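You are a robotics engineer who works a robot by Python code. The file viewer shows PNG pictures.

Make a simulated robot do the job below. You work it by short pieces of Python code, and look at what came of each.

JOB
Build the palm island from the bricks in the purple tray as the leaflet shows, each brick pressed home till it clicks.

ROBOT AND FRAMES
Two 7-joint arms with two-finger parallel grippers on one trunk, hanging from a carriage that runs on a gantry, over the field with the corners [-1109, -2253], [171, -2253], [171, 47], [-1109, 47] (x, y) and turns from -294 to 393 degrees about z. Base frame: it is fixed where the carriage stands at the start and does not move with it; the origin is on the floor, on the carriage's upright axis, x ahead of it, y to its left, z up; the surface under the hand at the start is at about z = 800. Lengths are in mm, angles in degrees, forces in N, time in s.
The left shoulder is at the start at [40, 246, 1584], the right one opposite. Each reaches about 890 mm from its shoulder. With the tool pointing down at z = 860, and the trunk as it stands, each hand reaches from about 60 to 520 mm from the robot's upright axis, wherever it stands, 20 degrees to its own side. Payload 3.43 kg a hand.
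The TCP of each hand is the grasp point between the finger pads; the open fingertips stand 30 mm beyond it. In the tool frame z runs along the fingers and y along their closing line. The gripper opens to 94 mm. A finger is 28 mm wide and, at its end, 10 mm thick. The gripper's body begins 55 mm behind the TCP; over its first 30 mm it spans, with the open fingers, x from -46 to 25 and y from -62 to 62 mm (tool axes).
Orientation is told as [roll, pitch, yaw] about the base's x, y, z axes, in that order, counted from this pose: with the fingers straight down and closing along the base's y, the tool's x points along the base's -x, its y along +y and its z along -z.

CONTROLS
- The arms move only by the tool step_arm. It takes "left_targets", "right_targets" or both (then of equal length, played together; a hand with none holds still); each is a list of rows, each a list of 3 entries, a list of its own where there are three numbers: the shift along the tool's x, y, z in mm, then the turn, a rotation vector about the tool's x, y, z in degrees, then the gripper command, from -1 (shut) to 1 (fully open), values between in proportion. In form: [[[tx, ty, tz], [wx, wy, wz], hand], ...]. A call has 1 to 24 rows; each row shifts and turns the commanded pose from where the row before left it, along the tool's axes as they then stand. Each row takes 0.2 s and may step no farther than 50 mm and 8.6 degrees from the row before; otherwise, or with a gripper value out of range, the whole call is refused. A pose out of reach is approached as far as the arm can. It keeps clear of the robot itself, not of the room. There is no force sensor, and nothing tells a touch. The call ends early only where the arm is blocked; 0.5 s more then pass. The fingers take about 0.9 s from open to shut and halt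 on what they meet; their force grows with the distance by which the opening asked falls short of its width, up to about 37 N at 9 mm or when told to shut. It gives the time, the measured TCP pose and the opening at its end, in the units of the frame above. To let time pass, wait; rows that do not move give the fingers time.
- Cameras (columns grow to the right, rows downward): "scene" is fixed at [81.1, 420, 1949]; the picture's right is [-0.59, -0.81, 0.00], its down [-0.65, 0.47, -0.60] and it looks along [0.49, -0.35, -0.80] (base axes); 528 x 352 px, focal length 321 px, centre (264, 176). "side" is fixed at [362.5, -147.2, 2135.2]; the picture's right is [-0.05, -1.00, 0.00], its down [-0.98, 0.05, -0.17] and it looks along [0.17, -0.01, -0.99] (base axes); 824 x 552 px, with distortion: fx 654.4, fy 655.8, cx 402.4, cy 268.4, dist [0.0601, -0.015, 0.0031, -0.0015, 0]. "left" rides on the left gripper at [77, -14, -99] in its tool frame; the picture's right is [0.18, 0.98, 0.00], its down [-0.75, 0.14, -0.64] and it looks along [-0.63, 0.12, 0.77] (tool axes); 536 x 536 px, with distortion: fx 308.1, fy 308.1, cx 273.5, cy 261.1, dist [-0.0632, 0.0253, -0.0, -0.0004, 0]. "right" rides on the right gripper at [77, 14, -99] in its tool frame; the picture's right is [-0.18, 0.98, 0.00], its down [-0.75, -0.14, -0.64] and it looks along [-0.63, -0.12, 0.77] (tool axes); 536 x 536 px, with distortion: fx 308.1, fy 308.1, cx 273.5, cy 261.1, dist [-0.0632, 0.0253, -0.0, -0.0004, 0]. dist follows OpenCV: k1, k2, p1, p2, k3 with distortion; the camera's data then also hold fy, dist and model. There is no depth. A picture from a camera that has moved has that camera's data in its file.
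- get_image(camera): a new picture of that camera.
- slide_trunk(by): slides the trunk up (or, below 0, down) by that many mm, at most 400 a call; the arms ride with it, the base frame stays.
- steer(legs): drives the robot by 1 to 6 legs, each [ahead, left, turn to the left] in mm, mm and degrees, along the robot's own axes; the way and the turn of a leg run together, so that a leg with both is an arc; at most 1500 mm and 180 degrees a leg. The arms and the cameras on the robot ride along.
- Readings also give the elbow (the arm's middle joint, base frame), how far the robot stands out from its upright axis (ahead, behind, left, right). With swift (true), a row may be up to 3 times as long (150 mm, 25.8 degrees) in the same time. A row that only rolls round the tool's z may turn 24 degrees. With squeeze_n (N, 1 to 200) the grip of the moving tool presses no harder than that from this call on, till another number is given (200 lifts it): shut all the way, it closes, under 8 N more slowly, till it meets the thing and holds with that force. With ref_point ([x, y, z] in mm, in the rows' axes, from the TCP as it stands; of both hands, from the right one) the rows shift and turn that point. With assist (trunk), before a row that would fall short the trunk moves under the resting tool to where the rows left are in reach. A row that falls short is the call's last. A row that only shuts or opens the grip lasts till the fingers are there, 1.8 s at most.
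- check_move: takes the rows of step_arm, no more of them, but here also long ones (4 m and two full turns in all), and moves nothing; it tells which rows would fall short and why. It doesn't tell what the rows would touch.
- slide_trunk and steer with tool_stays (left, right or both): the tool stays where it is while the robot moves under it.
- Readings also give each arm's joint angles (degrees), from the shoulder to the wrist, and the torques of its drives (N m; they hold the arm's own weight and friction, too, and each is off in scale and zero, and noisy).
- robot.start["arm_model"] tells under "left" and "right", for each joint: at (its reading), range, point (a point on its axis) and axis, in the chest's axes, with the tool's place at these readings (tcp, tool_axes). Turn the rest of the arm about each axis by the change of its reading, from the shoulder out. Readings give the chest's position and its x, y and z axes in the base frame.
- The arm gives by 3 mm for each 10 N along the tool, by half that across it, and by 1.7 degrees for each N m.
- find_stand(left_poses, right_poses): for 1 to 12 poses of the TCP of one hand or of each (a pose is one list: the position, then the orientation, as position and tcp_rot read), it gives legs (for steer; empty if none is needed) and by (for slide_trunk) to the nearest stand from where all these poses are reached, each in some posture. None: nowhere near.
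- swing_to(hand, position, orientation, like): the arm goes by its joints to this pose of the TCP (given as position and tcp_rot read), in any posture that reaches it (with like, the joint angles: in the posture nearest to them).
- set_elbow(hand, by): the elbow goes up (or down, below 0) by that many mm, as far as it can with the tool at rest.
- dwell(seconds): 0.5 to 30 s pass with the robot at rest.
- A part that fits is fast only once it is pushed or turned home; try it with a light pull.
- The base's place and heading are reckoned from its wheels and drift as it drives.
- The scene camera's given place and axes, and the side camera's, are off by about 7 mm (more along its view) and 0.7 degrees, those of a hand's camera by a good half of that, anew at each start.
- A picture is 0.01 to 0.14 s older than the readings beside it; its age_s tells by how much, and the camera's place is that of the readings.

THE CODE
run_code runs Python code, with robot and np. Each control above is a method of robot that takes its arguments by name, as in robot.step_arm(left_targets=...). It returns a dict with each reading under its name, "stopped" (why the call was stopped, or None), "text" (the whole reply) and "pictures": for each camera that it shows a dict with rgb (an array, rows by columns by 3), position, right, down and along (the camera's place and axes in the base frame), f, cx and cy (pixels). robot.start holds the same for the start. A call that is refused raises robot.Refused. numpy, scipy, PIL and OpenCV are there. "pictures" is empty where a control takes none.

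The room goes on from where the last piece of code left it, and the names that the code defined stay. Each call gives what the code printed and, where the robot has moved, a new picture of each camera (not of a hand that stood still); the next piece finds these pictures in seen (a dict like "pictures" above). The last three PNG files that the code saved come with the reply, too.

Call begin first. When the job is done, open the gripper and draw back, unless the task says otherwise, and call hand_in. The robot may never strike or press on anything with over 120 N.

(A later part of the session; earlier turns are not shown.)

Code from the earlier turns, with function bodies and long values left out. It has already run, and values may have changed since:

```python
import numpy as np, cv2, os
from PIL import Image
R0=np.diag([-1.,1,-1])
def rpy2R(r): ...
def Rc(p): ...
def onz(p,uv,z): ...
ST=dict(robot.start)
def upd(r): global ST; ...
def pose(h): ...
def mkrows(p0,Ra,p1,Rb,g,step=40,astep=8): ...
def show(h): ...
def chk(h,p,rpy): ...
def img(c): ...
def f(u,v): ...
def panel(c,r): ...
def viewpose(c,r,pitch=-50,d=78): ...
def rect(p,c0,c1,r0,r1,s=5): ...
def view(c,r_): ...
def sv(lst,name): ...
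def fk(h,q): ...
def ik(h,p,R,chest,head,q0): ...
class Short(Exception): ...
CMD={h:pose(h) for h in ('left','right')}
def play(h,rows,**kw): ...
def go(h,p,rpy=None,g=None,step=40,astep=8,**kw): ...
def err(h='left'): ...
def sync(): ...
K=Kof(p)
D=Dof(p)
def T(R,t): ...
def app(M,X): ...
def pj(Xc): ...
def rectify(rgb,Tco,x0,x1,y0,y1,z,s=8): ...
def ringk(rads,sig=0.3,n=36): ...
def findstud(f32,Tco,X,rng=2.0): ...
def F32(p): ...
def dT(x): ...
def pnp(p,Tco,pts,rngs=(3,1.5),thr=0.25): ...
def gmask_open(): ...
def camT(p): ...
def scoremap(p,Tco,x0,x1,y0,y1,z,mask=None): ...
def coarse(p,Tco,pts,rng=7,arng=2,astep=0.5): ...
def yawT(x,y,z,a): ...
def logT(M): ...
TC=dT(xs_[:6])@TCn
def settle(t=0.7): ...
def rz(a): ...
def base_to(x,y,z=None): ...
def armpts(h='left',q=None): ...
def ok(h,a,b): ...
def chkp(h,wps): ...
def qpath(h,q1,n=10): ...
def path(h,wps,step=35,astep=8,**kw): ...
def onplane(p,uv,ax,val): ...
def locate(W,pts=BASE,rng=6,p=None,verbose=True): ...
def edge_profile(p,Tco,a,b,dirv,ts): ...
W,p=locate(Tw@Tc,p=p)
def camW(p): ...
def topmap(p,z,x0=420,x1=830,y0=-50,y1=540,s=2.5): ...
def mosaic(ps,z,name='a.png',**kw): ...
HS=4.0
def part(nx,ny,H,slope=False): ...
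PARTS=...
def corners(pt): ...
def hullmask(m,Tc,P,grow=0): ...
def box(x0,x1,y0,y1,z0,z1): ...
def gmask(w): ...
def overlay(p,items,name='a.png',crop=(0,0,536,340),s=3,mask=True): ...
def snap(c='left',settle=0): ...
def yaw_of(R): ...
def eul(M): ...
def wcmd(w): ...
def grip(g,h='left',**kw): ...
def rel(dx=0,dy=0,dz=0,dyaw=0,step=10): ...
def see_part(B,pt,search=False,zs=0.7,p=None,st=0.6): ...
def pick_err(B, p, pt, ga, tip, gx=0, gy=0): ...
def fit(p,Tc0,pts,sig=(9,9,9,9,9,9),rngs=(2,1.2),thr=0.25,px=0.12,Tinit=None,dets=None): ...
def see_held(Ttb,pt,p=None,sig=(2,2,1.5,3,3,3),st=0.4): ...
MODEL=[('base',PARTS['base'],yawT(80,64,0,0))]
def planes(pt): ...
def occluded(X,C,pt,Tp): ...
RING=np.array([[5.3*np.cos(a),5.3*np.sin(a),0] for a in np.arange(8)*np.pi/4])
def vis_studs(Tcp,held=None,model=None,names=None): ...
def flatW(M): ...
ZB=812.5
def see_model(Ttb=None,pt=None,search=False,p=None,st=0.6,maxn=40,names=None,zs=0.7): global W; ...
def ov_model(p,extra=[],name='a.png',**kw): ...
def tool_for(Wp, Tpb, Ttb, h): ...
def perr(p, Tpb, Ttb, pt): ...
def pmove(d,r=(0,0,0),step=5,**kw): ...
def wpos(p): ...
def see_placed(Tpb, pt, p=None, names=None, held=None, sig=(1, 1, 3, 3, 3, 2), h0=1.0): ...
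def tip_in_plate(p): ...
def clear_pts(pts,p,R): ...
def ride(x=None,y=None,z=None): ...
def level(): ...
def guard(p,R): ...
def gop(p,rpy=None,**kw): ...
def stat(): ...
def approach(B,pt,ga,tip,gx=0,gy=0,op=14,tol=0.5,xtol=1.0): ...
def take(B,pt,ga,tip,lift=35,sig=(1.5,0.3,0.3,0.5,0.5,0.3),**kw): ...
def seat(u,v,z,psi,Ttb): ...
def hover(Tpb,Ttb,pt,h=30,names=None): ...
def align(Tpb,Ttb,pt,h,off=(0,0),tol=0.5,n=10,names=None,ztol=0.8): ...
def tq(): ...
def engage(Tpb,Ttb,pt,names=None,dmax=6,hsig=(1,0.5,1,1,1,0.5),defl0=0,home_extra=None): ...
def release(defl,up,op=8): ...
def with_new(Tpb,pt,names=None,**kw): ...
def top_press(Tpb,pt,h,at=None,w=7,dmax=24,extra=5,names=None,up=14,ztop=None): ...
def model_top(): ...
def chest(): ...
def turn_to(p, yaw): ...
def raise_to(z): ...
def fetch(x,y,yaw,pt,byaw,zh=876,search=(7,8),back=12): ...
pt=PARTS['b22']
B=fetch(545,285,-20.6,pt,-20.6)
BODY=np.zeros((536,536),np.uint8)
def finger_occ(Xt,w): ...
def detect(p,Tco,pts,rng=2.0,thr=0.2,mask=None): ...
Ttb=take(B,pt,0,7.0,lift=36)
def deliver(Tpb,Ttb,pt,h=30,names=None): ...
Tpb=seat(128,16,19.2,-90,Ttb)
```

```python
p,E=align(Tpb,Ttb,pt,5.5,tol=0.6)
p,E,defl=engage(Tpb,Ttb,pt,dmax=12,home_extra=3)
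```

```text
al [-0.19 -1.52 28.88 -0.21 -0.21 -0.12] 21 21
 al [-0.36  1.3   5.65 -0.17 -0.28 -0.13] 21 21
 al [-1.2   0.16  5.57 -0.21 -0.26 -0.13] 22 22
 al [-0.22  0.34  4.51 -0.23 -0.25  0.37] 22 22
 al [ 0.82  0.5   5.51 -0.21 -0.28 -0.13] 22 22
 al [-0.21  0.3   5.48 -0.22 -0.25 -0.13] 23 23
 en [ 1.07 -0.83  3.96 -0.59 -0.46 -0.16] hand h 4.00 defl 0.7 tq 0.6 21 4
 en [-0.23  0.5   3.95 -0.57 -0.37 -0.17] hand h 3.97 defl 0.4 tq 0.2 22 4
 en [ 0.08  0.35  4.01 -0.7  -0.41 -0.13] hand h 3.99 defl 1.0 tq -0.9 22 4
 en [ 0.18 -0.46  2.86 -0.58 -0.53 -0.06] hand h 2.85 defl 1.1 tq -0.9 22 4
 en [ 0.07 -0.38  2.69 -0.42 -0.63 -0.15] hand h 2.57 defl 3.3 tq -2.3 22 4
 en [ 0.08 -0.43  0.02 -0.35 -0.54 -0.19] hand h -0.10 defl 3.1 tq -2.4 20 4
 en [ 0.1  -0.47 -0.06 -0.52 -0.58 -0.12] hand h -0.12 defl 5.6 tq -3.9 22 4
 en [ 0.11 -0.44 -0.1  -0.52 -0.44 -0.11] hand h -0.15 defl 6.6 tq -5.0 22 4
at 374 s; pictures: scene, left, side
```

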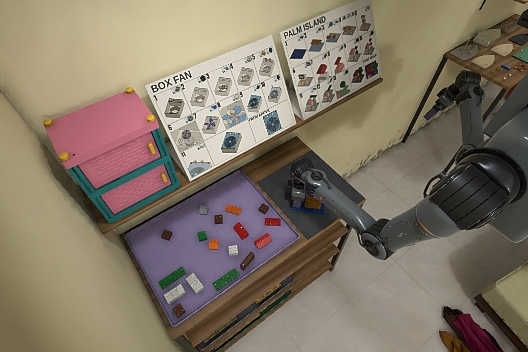

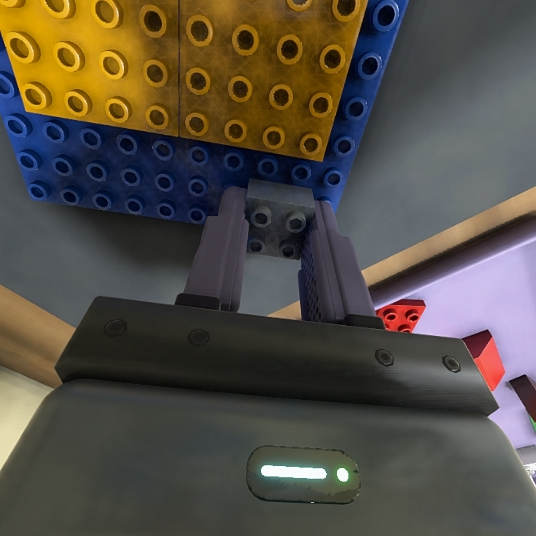

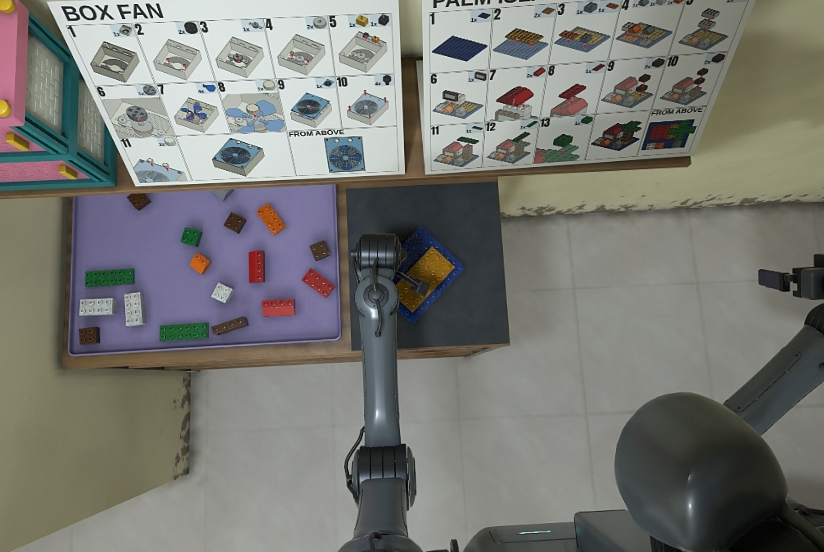

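```python
def finish(name,Tpb,pt,defl,up=22,names=None,op=8,sig=(0.3,0.3,2,1,1,0.5)):
    release(defl,up,op); grip(1)
    p,E=see_placed(Tpb,pt,h0=0,names=names,sig=sig)
    ov_model(p,[(p['Tcp']@Tpb,pt,(0,255,255))],name='b.png',crop=(100,20,460,320),s=3)
    MODEL.append((name,pt,Tpb))
    return E
pmove([0,0,-2.5],step=2);defl+=2.5
finish('gryB',Tpb,pt,defl)
pt=PARTS['p24']
B=fetch(700,121,32,pt,32)
```

```text
placed [-0.09 -0.04 -0.12  0.06  0.05 -0.16] 4 4 sd [0.36 0.49 0.45] ref 27
tcp [687.  113.8 876. ] [0.1, 0.0, 32.1] w 94.2 q [17.4, -0.5, 1.3, 77.6, -11.1, -95.2, 41.2] chest [160.5, -132.6, 1379.0] clear [ 18. 355.] t 389.6
[702.94 123.23 814.9 ] [ 0.02 -0.06 34.75] 8 8 0.06
at 390 s; pictures: scene, right, left, side, b.png, a.png
```

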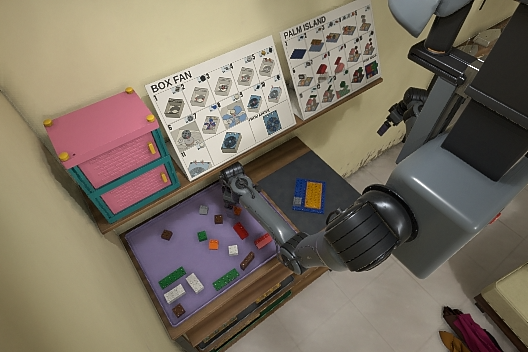

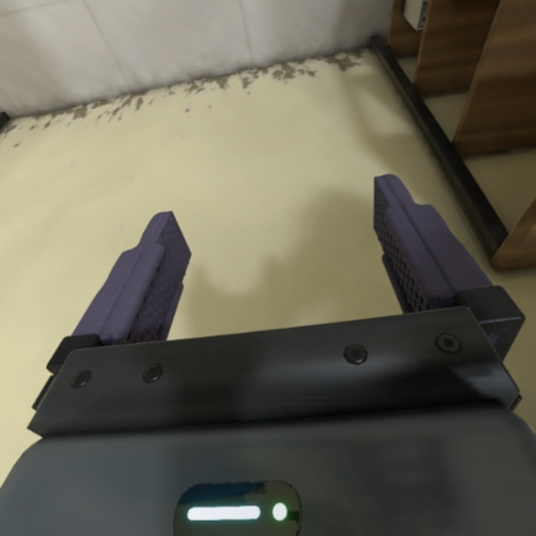

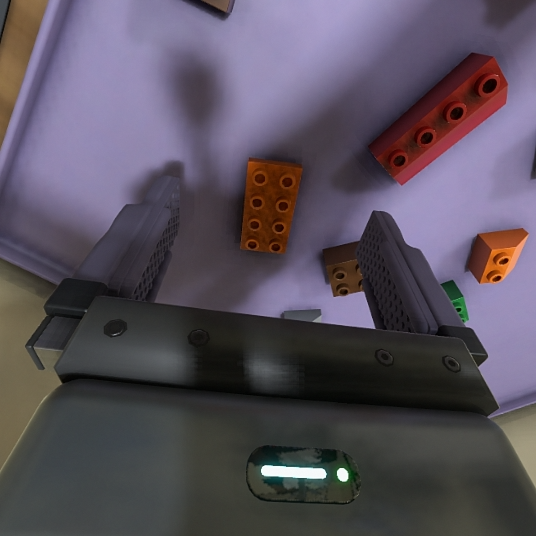

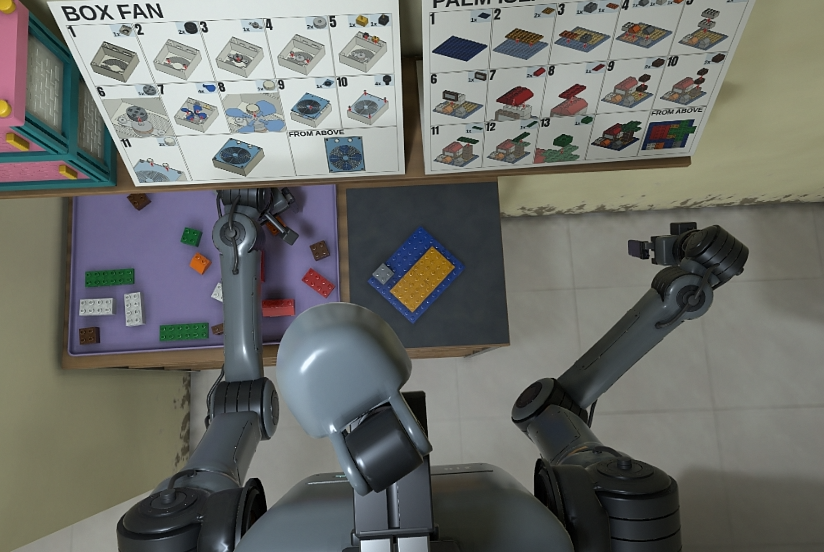

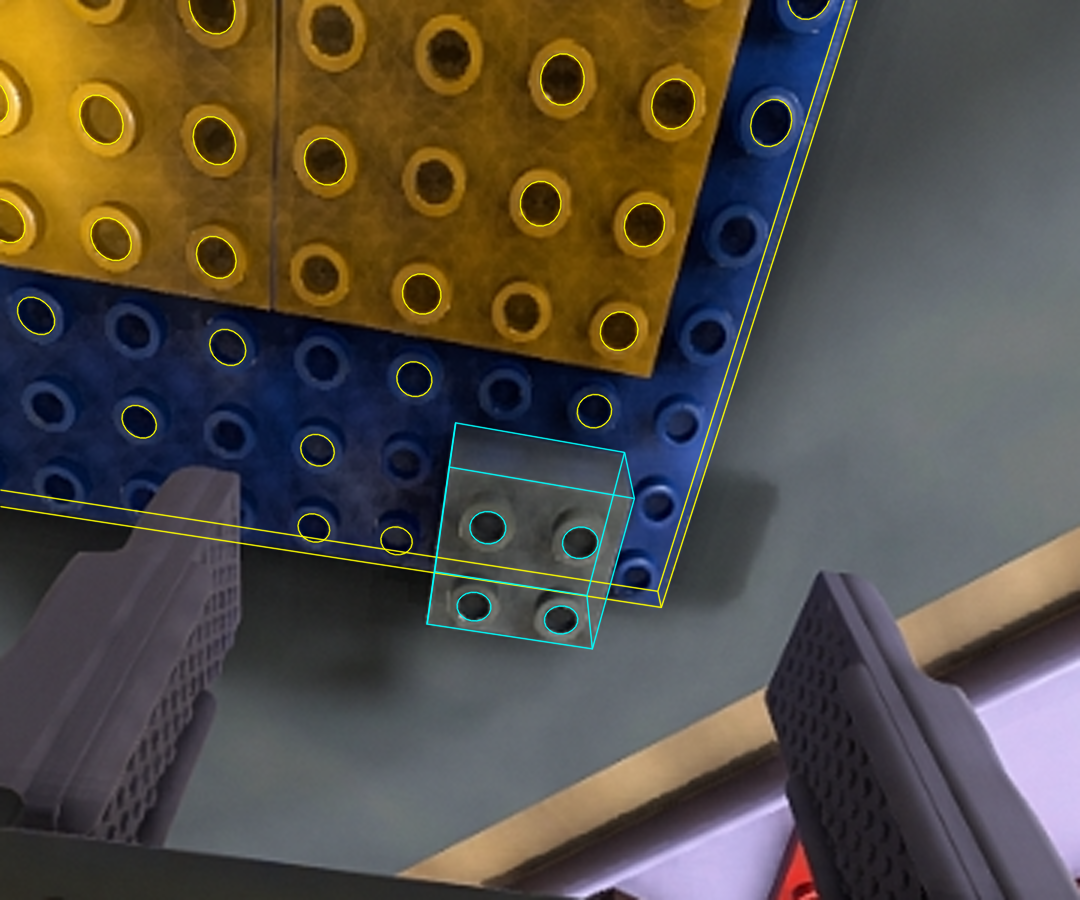

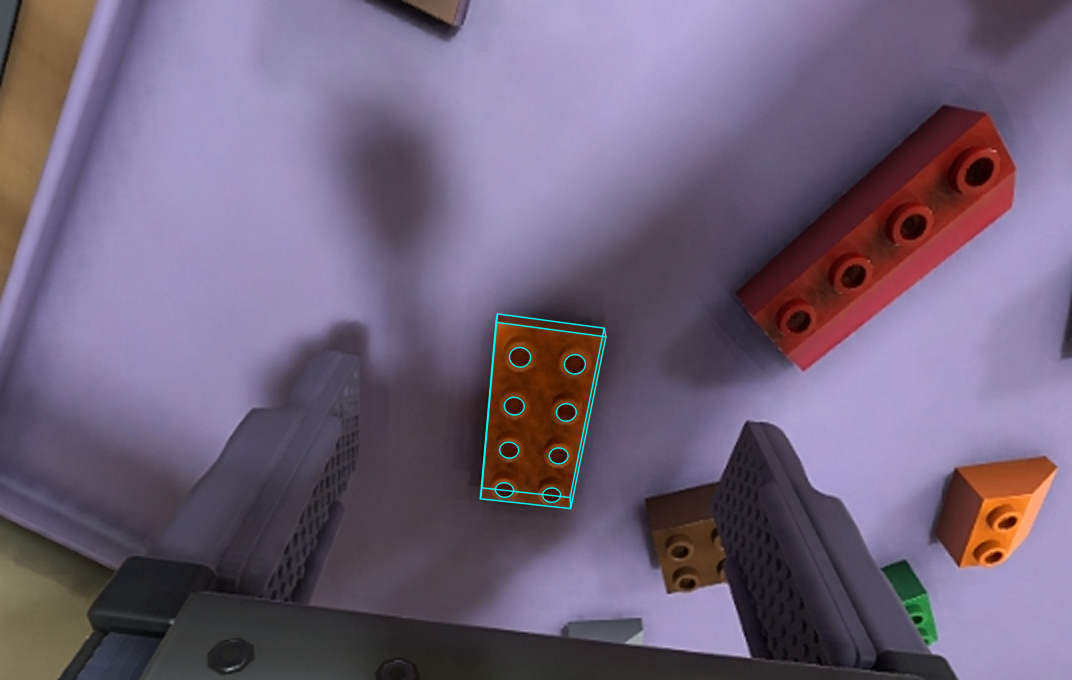

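```python
Ttb=take(B,pt,0,2.0,lift=38,tol=0.6);stat()
Tpb=seat(48,16,6.4,180,Ttb)
p=deliver(Tpb,Ttb,pt)
```

```text
tip 16.4 d [ 15.71   9.25 -25.15] 2.68 8 8 0.07 z 804.35
 tip 5.0 d [ -1.9    0.29 -11.46] 0.01 8 8 0.06 z 804.44
 tip 2.0 d [-0.62 -0.26 -2.98] -0.08 8 8 0.1 z 803.92
 tip 2.0 d [-0.06  0.53  0.94] -0.08 8 8 0.09 z 804.44
 tip 2.0 d [0.25 0.19 0.32] -0.06 8 8 0.08 z 804.42
before [-0.31  0.03 21.28]
held: pos [-0.43 -0.   21.22] rot [-0.41  0.09  0.16] w 30.9 8 8 0.07 sd [0.13 0.03 0.2  0.26 0.18 0.07]
held: pos [-0.43  0.   21.21] rot [-0.26  0.16  0.2 ] w 30.9 8 8 0.07 sd [0.13 0.03 0.2  0.26 0.18 0.07]
tcp [704.3 124.  874.6] [0.0, -0.1, 35.0] w 30.9 q [20.1, 0.1, 1.9, 73.8, -9.3, -94.0, 41.4] chest [160.6, -132.5, 1379.0] clear [ 16. 345.] t 402.9
Traceback (most recent call last):
  File "code69", line 4, in <module>
    p=deliver(Tpb,Ttb,pt)
  File "code66", line 12, in deliver
    ride(G[0,3]-485,G[1,3]-240)
    ~~~~^^^^^^^^^^^^^^^^^^^^^^^
  File "code56", line 17, in ride
    if cs<6 or wl<3: raise Short('ride clearance %.0f %.0f'%(cs,wl))
                     ^^^^^^^^^^^^^^^^^^^^^^^^^^^^^^^^^^^^^^^^^^^^^^^
Short: ride clearance 1 626
at 410 s; pictures: scene, right, left, side, a.png
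```

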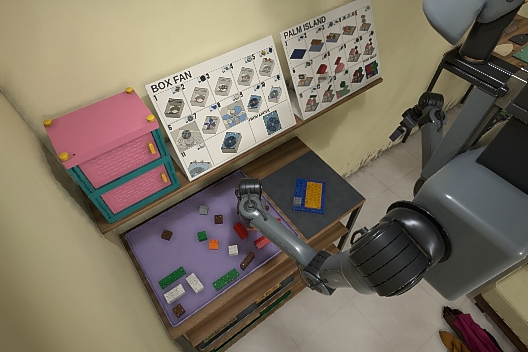

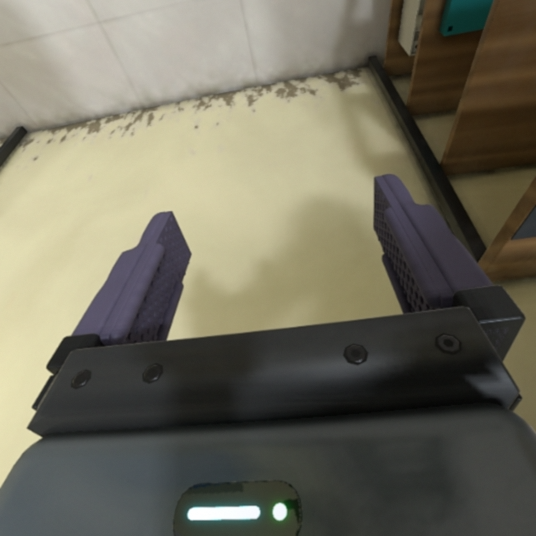

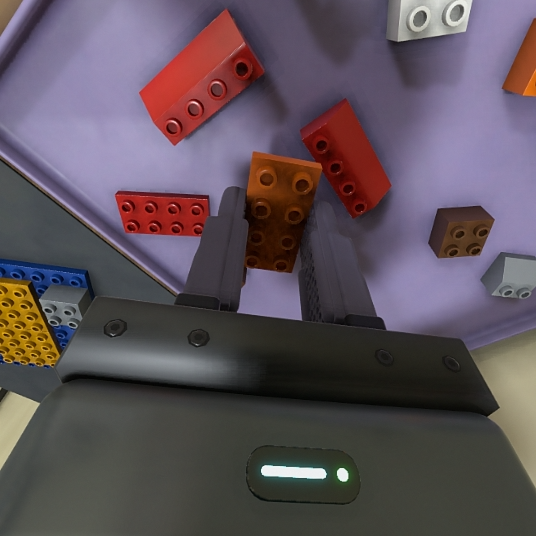

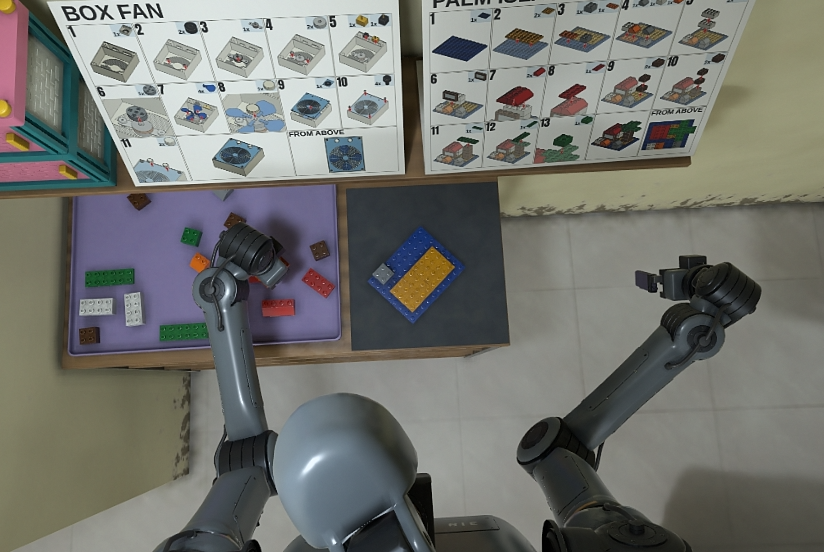

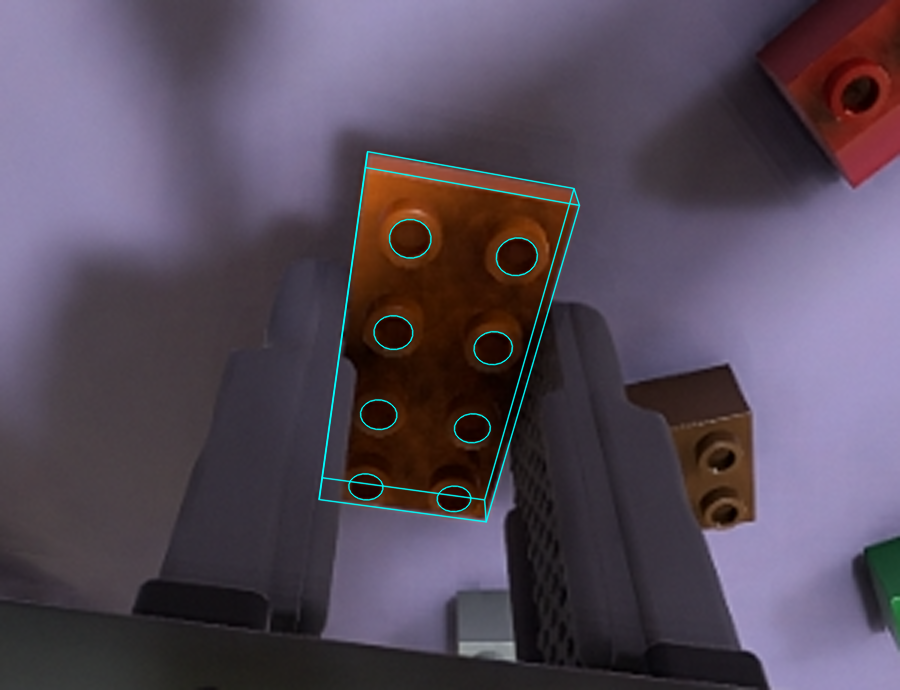

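```python
def arrive(Tpb,Ttb,pt,h=30,names=None):
    G=tool_for(flatW(W),Tpb,Ttb,h)
    ride(min(G[0,3],600)-485,G[1,3]-240)
    gop([min(G[0,3],602),G[1,3],CMD['left'][0][2]],step=20)
    dz=(G[2,3]-h+555)-chest()[2]
    if dz<-8: ride(z=chest()[2]+max(dz,G[2,3]-CMD['left'][0][2]))
    if G[0,3]>602: gop([CMD['left'][0][0],G[1,3],G[2,3]],step=10)
    return hover(Tpb,Ttb,pt,h,names)
def deliver(Tpb,Ttb,pt,h=30,names=None):
    G=tool_for(flatW(W),Tpb,Ttb,h);ps=yaw_of(G[:3,:3]@R0)
    hang=app(Ttb,[0,0,-HS-pt['H']])[2]
    c=chest();p0=CMD['left'][0]
    if p0[0]>600:
        gop([c[0]+485,c[1]+250,p0[2]],step=20)
        if CMD['left'][0][0]>595: ride(c[0]-(CMD['left'][0][0]-585))
    zs=max(hang+862,model_top()+hang+15,G[2,3])
    ride(z=chest()[2]+zs-CMD['left'][0][2])
    c=chest();turn_to([c[0]+485,c[1]+240,zs],ps)
    return arrive(Tpb,Ttb,pt,h,names)
p=arrive(Tpb,Ttb,pt,h=36)
```

```text
tcp [ 628.5 -162.9  874.5] [0.1, 0.2, -46.0] w 30.9 q [17.6, 0.1, 6.0, 74.5, -41.7, -92.9, -10.9] chest [115.1, -403.3, 1394.8] clear [ 20. 626.] t 415.6
model 37 37 0.11 [ 572.95 -174.24  812.71] [  0.03  -0.14 134.3 ]
E [ 0.89  0.11 34.38  0.13 -0.23 -0.1 ]
at 416 s; pictures: scene, right, left, side, a.png
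```

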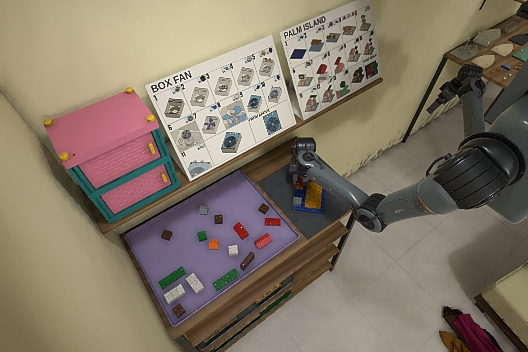

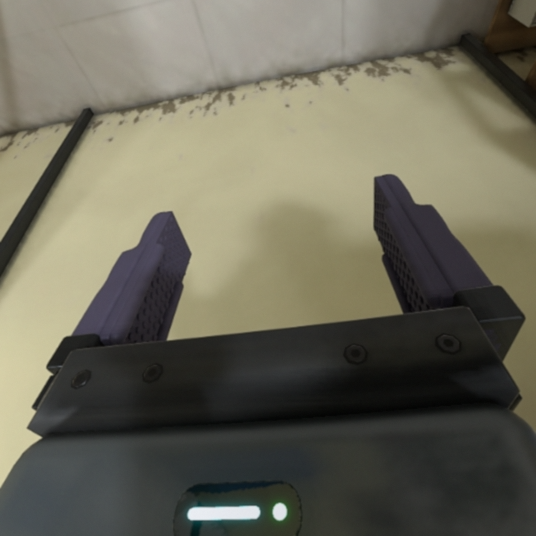

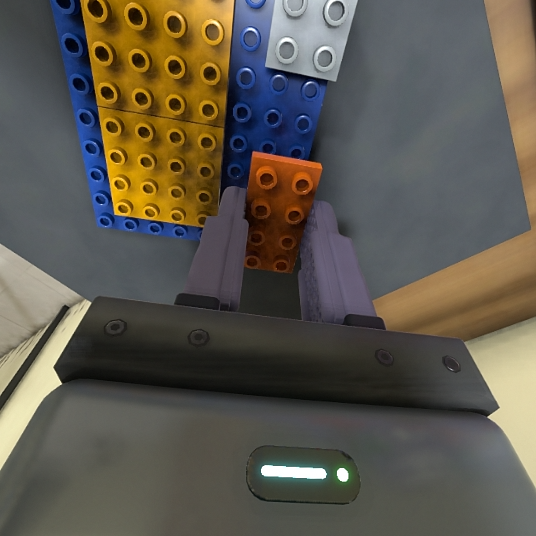

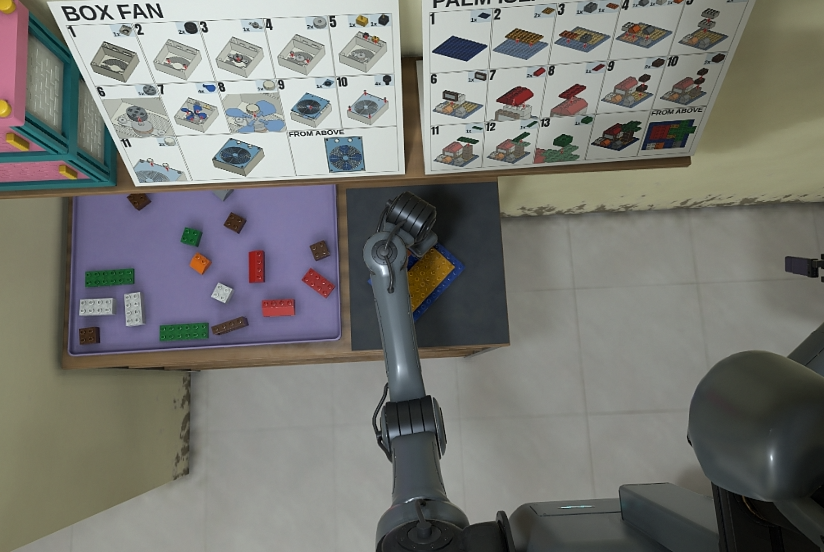

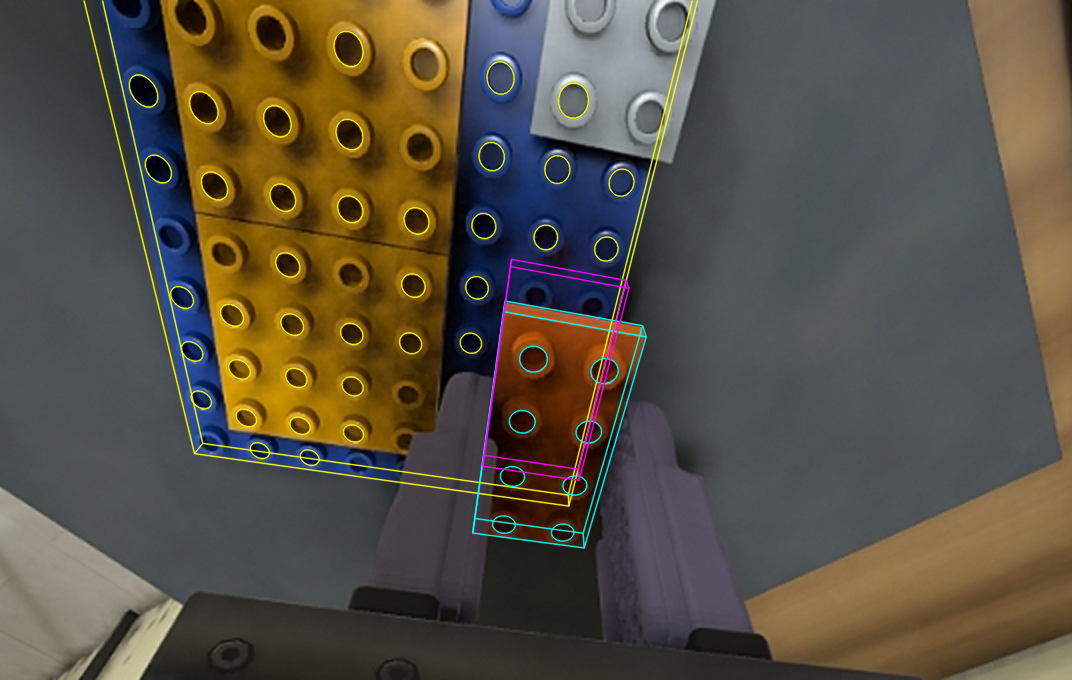

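```python
p,E=align(Tpb,Ttb,pt,5.5,tol=0.6)
p,E,defl=engage(Tpb,Ttb,pt,dmax=3.5)
assert E[2]<3.8
release(defl,15,op=6)
p,E=see_placed(Tpb,pt,h0=3)
top_press(Tpb,pt,E[2],dmax=16,extra=4); grip(1)
p,E=see_placed(Tpb,pt,h0=0)
ov_model(p,[(p['Tcp']@Tpb,pt,(0,255,255))],crop=(100,0,460,300),s=3);
```

```text
al [ 0.84  0.16 34.34  0.12 -0.24 -0.1 ] 22 22
 al [ 1.32 -0.36  6.33  0.18 -0.3  -0.1 ] 22 23
 al [ 0.36 -0.55  5.34  0.17 -0.29 -0.09] 23 23
 al [-0.63 -0.74  5.26  0.19 -0.3  -0.09] 22 22
 al [-0.81  0.3   5.21  0.18 -0.29 -0.1 ] 21 22
 al [ 0.27 -0.5   6.21  0.2  -0.31  0.41] 22 23
 en [ 0.32 -0.57  5.13  0.17 -0.2   0.45] hand h 5.18 defl -0.5 tq 0.2 23 8
 en [ 0.25  0.02  4.28  0.11 -0.26  0.06] hand h 4.22 defl -0.5 tq -0.2 22 8
 en [ 0.24  0.04  4.26  0.16 -0.26  0.05] hand h 4.19 defl 1.0 tq -0.1 23 8
 en [ 0.28 -0.02  3.99  0.04 -0.35  0.1 ] hand h 3.85 defl 1.8 tq -1.1 22 8
 en [ 0.17 -0.01  3.6   0.23 -0.26  0.04] hand h 3.63 defl 3.6 tq -3.1 23 8
placed [-0.11  0.06  3.24  0.45  0.06 -0.05] 8 8 sd [0.35 0.35 0.28] ref 29
 pr tip [47.28 16.6 ] h 3.61 defl 1.8 tq -1.7 22
 pr tip [47.3  16.58] h 3.50 defl 5.7 tq -4.1 20
 pr tip [47.28 16.52] h 0.74 defl 6.9 tq -5.9 22
 pr tip [47.34 16.52] h 0.35 defl 10.6 tq -8.4 20
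 pr tip [47.34 16.51] h 0.33 defl 13.5 tq -10.1 20
 pr tip [47.35 16.52] h 0.37 defl 14.9 tq -11.6 21
placed [ 0.16  0.    0.44  0.24 -0.06  0.06] 8 8 sd [0.38 0.37 0.3 ] ref 26
at 447 s; pictures: scene, left, side, a.png
```

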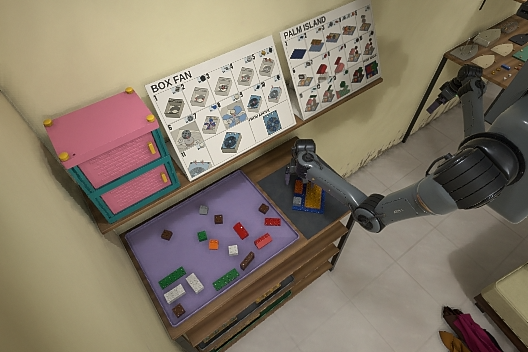

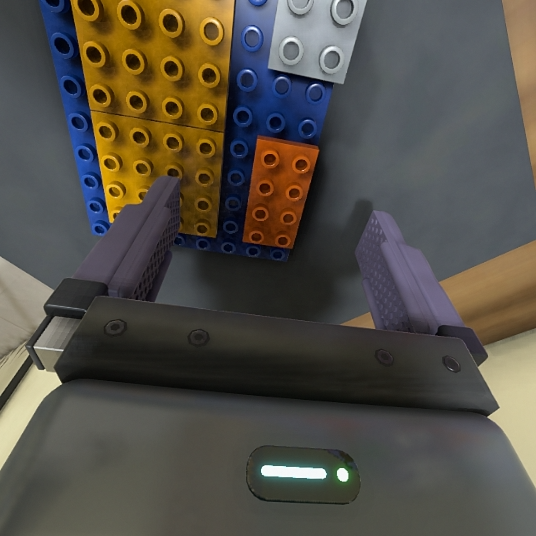

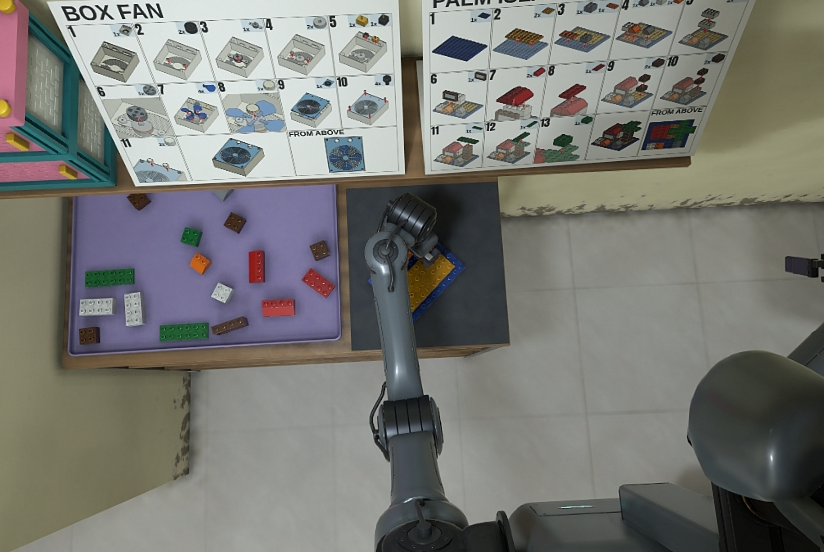

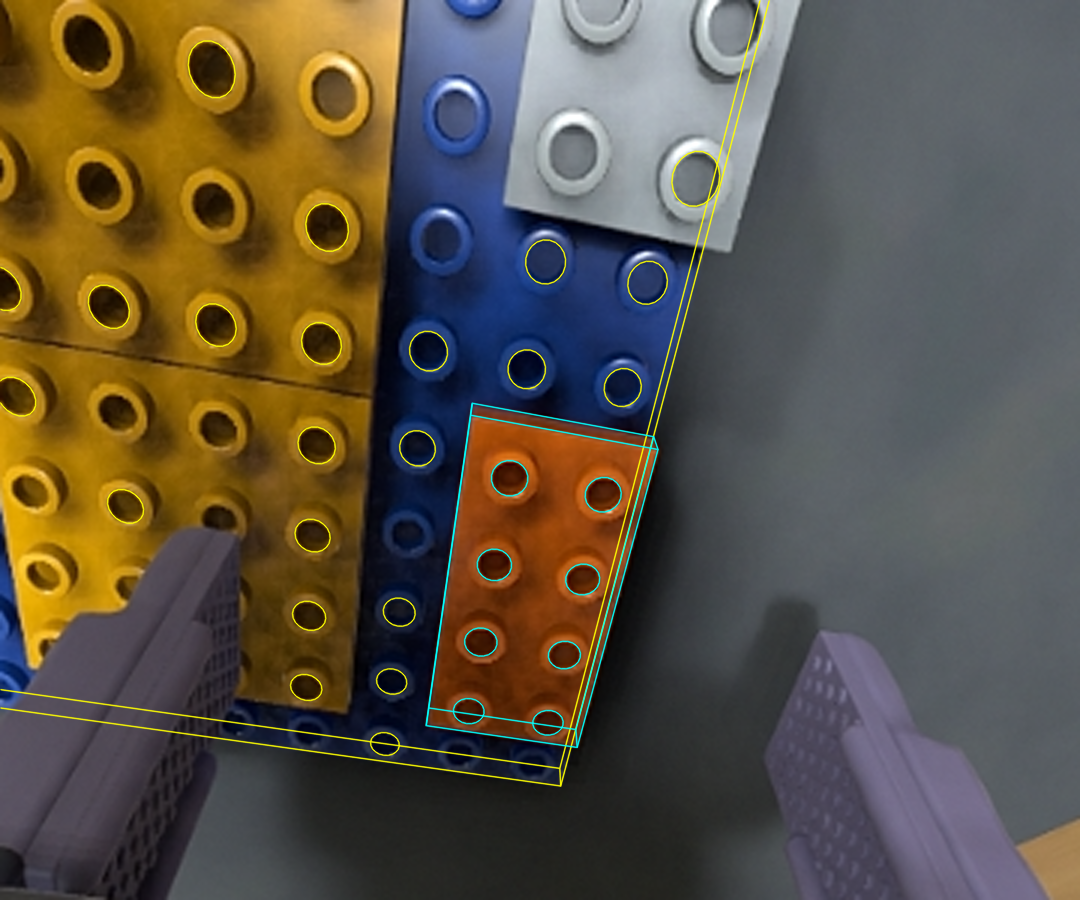

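```python
p,E=see_placed(Tpb,pt,h0=0,p=p,sig=(0.05,0.05,2,1,1,0.1))
MODEL.append(('orgP',pt,Tpb))
finish.__defaults__=(22,None,8,(0.05,0.05,2,1,1,0.1))
def fake(tp,yaw=0):
    M=T(rpy2R([0,0,yaw]),tp)@TC;return dict(position=M[:3,3],right=M[:3,0],down=M[:3,1],along=M[:3,2],f=K[0,0],fy=K[1,1],cx=K[0,2],cy=K[1,2],dist=D)
q=fake([598.6,287.1,983.5]);s2=onz(q,[(181,272),(194,282)],827);print(s2)
d=s2[1]-s2[0];n_=np.array([-d[1],d[0],0])/np.linalg.norm(d);n_*=-np.sign(n_[0]);cg=s2.mean(0)+8*n_;yg=np.degrees(np.arctan2(n_[1],n_[0]));print(cg,yg)
def raise_to(z):
    p0=CMD['left'][0]
    if p0[0]>600:
        gop([p0[0],p0[1],max(p0[2],min(z,880))],step=12);p0=CMD['left'][0]
        if model_top()+36>p0[2]: raise Short('back out by hand')
        gop([595,p0[1],p0[2]],step=15);p0=CMD['left'][0]
    za=min(z,chest()[2]-505)
    if za>p0[2]+1: gop([p0[0],p0[1],za],step=12)
    dz=z-CMD['left'][0][2]
    if dz>3: ride(z=chest()[2]+dz)
def fetch(x,y,yaw,pt,byaw,zh=876,search=(7,8),back=12):
    raise_to(max(905,model_top()+50))
    c=chest()
    if c[0]>105: ride(100);c=chest()
    turn_to([c[0]+485,c[1]+246,CMD['left'][0][2]],yaw)
    cx,cy=min(160,x-485),min(36,y-246)
    ride(min(cx,100),cy)
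    v=np.array([x,y,0])+back*(rz(yaw)@[-1,0,0])
    if x<600:
        gop([v[0],v[1],CMD['left'][0][2]],[0,0,yaw],step=20);ride(z=chest()[2]-(CMD['left'][0][2]-zh))
    else:
        ride(z=chest()[2]-(CMD['left'][0][2]-zh));ride(cx)
        if x>730:
            upd(robot.slide_trunk(by=-40,tool_stays='left'));settle(0.5);sync()
        gop([v[0],v[1],zh],[0,0,yaw],step=20)
    stat()
    B,p,inf=see_part(yawT(x,y,0,byaw),pt,search=search);print(B[:3,3],eul(B),inf['good'],inf['n'],inf['med'])
    overlay(p,[(p['Tcb'],pt,(0,255,255))],s=2,mask=False)
    return B
```

```text
placed [-0.01 -0.01  0.19  0.23  0.14  0.03] 8 8 sd [0.1  0.34 0.17] ref 27
[[765.65 210.21 827.  ]
 [778.81 225.23 827.  ]]
[766.21 222.99 827.  ] 138.78302113740628
at 447 s; pictures: none, as the robot has not moved
```

```python
pt=PARTS['s22']
B=fetch(766,223,139,pt,139,zh=874,search=(7,14),back=4)
```

```text
tcp [766.  218.8 875.4] [-0.2, -0.1, 139.3] w 94.0 q [35.4, -2.5, -6.7, 56.9, 36.2, -92.9, 108.8] chest [159.6, -25.9, 1337.1] clear [ 17. 250.] t 468.3
[768.99 221.93 827.04] [ -0.     0.   136.59] 2 2 0.02
at 469 s; pictures: scene, right, left, side, a.png
```

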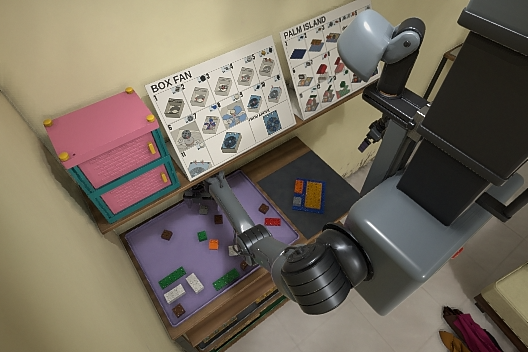

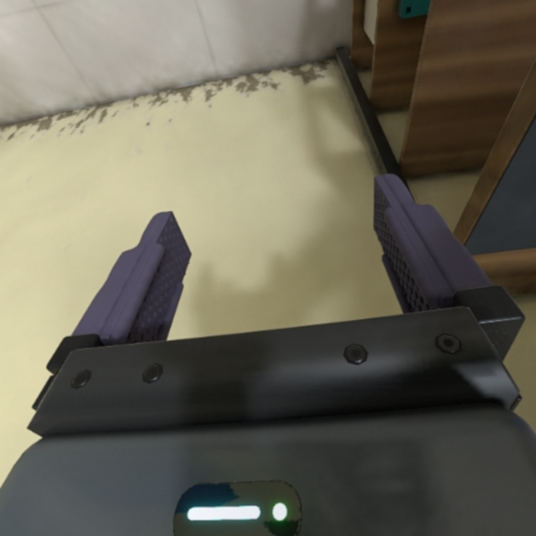

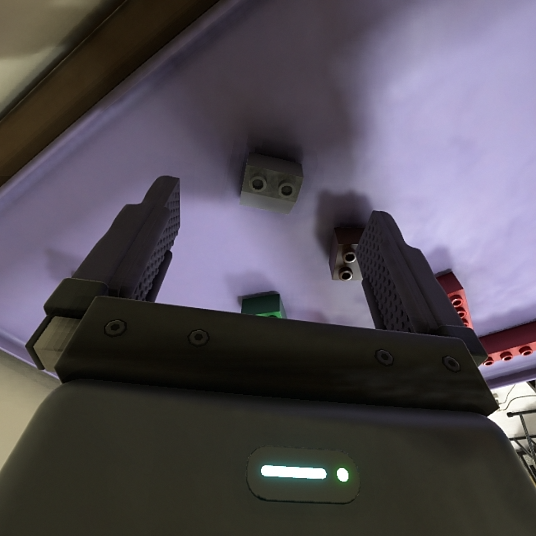

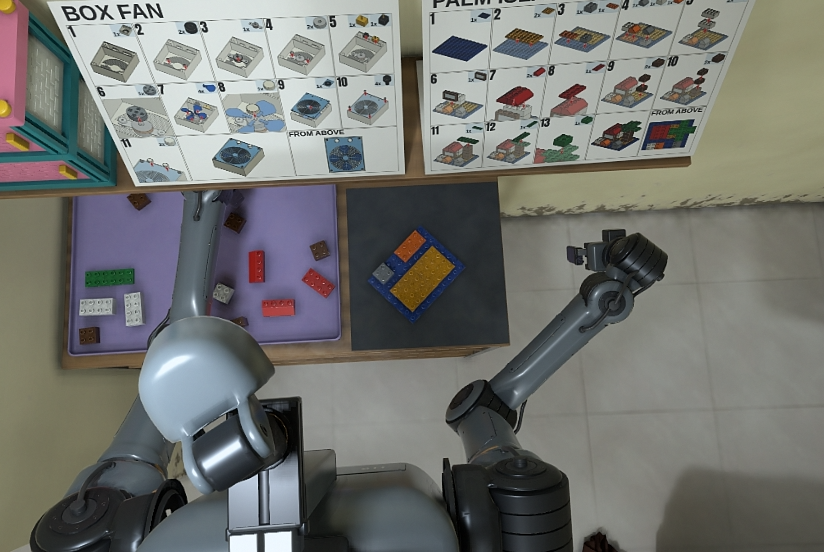

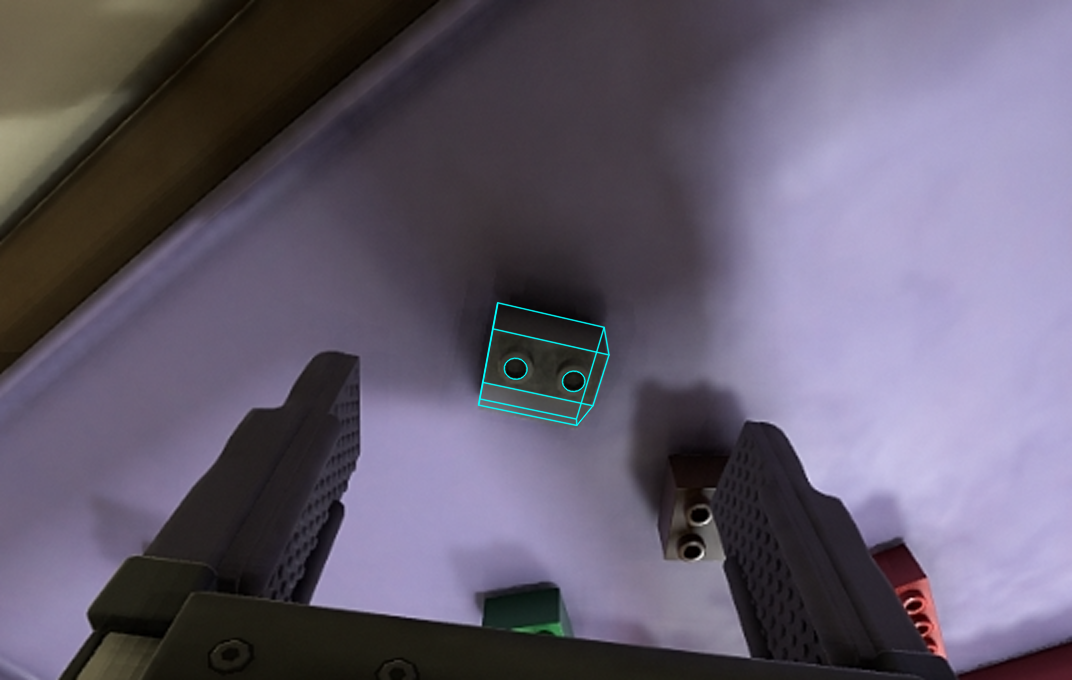

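```python
Ttb=take(B,pt,0,4.0,lift=38,tol=0.8,sig=(0.3,1.5,0.3,0.3,0.3,0.25));stat()
im0=np.array(Image.open('a.png'));Image.fromarray(im0).save('b.png')
Tpb=seat(128,16,38.4,0,Ttb);print(eul(Tpb))
p=deliver(Tpb,Ttb,pt,h=22)
```

```text
tip 29.2 d [  2.07   2.42 -10.75] -2.22 2 2 0.02 z 804.15
 tip 7.0 d [ -1.63   0.37 -21.19] -0.2 2 2 0.07 z 804.51
 tip 4.0 d [-0.82  0.11 -3.32] -0.19 2 2 0.02 z 804.18
 tip 4.0 d [-0.37 -0.22  0.42] 0.21 2 2 0.01 z 803.92
before [-0.18  0.35 10.38]
held: pos [-0.21 -0.01 10.32] rot [0.19 0.2  0.02] w 30.5 2 2 0.02 sd [0.15 0.05 0.23 0.27 0.3  0.21]
held: pos [-0.23  0.02 10.33] rot [0.19 0.2  0.02] w 30.5 2 2 0.02 sd [0.15 0.05 0.23 0.27 0.3  0.21]
tcp [768.1 222.2 876.8] [-0.2, -0.2, 136.4] w 30.5 q [35.6, -2.2, -6.3, 56.8, 35.7, -92.9, 106.1] chest [159.8, -25.9, 1337.1] clear [ 15. 247.] t 480.3
[0. 0. 0.]
tcp [ 572.6 -108.1  882.6] [-0.2, 0.0, 134.6] w 30.5 q [13.6, 6.1, -18.0, 88.7, 45.0, -103.7, 105.5] chest [90.7, -345.1, 1356.8] clear [ 42. 560.] t 491.0
model 38 39 0.07 [ 573.42 -173.42  812.92] [  0.12   0.19 134.3 ]
E [-0.66  3.45 21.01 -0.13  0.01  0.32]
at 492 s; pictures: scene, right, left, side, b.png, a.png
```

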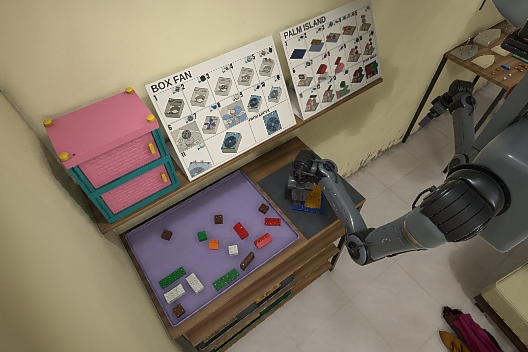

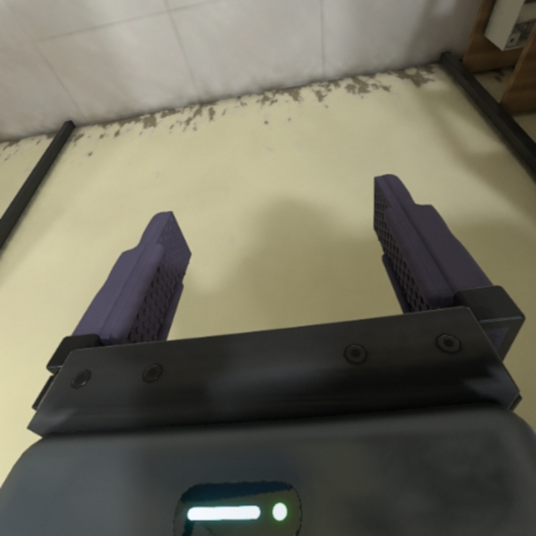

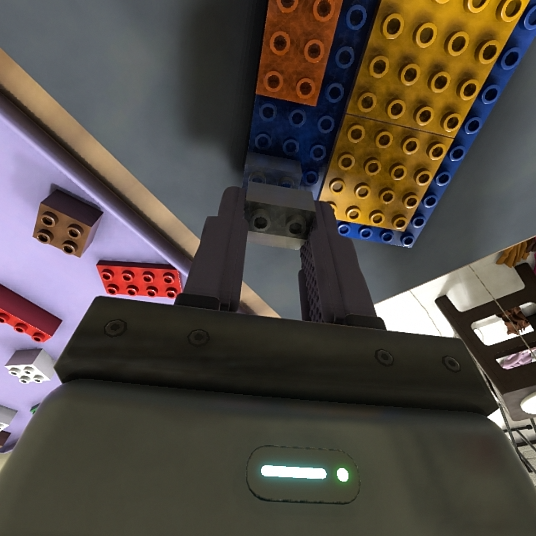

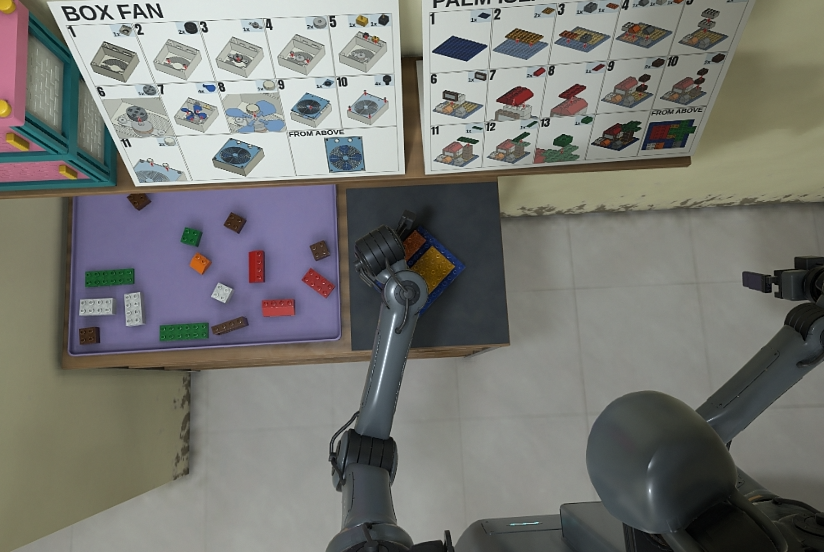

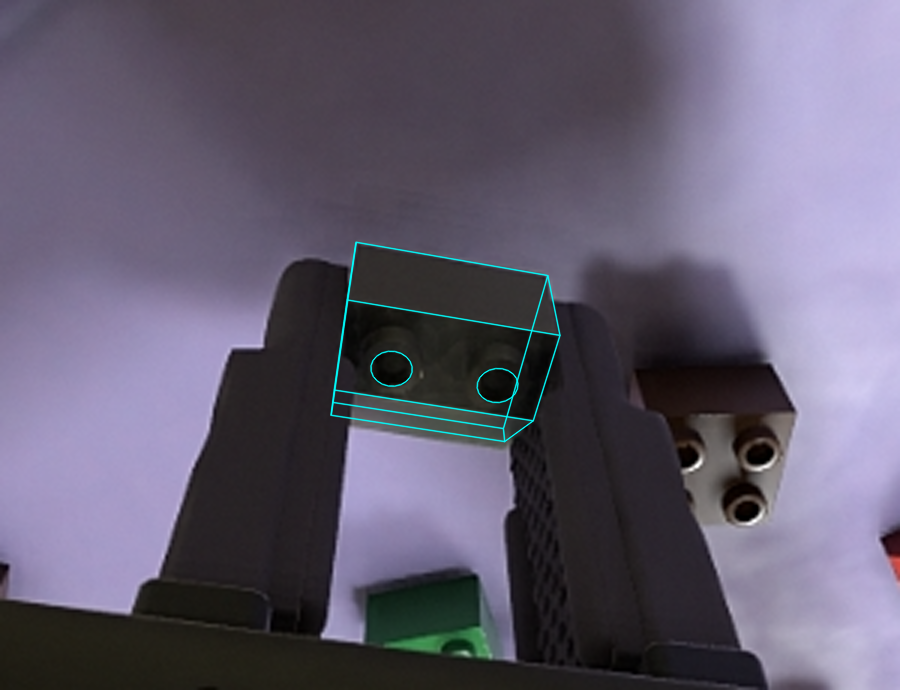

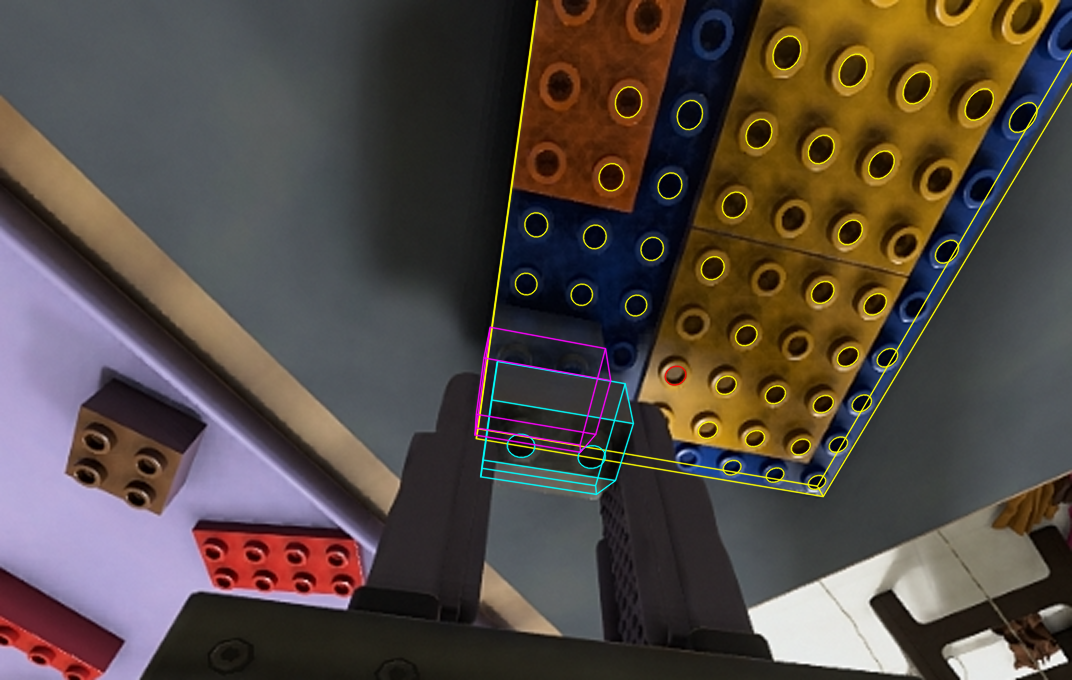

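```python
p,E=align(Tpb,Ttb,pt,5.5,tol=0.6)
p,E,defl=engage(Tpb,Ttb,pt,dmax=11,home_extra=5,hsig=(0.5,0.5,0.5,0.3,0.3,0.3))
```

```text
al [-0.64  3.39 20.97 -0.11  0.01  0.31] 23 24
 al [-0.3   0.61  5.71 -0.12  0.04 -0.16] 24 24
 al [ 0.08 -0.13  4.83 -0.1   0.04 -0.15] 24 24
 en [ 0.12  0.01  3.46 -0.12  0.04 -0.05] hand h 3.46 defl 0.2 tq -0.3 24 2
 en [ 0.19  0.03  3.12 -0.16  0.17 -0.05] hand h 3.18 defl 2.4 tq -1.5 24 2
 en [ 0.08  0.01  1.24  0.12  0.01 -0.05] hand h 1.20 defl 2.9 tq -2.8 22 2
 en [ 0.13 -0.03 -0.11  0.11  0.02 -0.01] hand h -0.11 defl 4.1 tq -3.1 23 2
 en [ 0.13 -0.01 -0.15  0.1  -0.04 -0.  ] hand h -0.16 defl 6.5 tq -4.8 23 2
 en [ 0.13 -0.02 -0.13  0.07 -0.02 -0.  ] hand h -0.12 defl 9.1 tq -7.2 23 2
 en [ 0.15 -0.01 -0.23  0.09 -0.05 -0.01] hand h -0.19 defl 10.0 tq -8.1 23 2
at 504 s; pictures: scene, left, side
```

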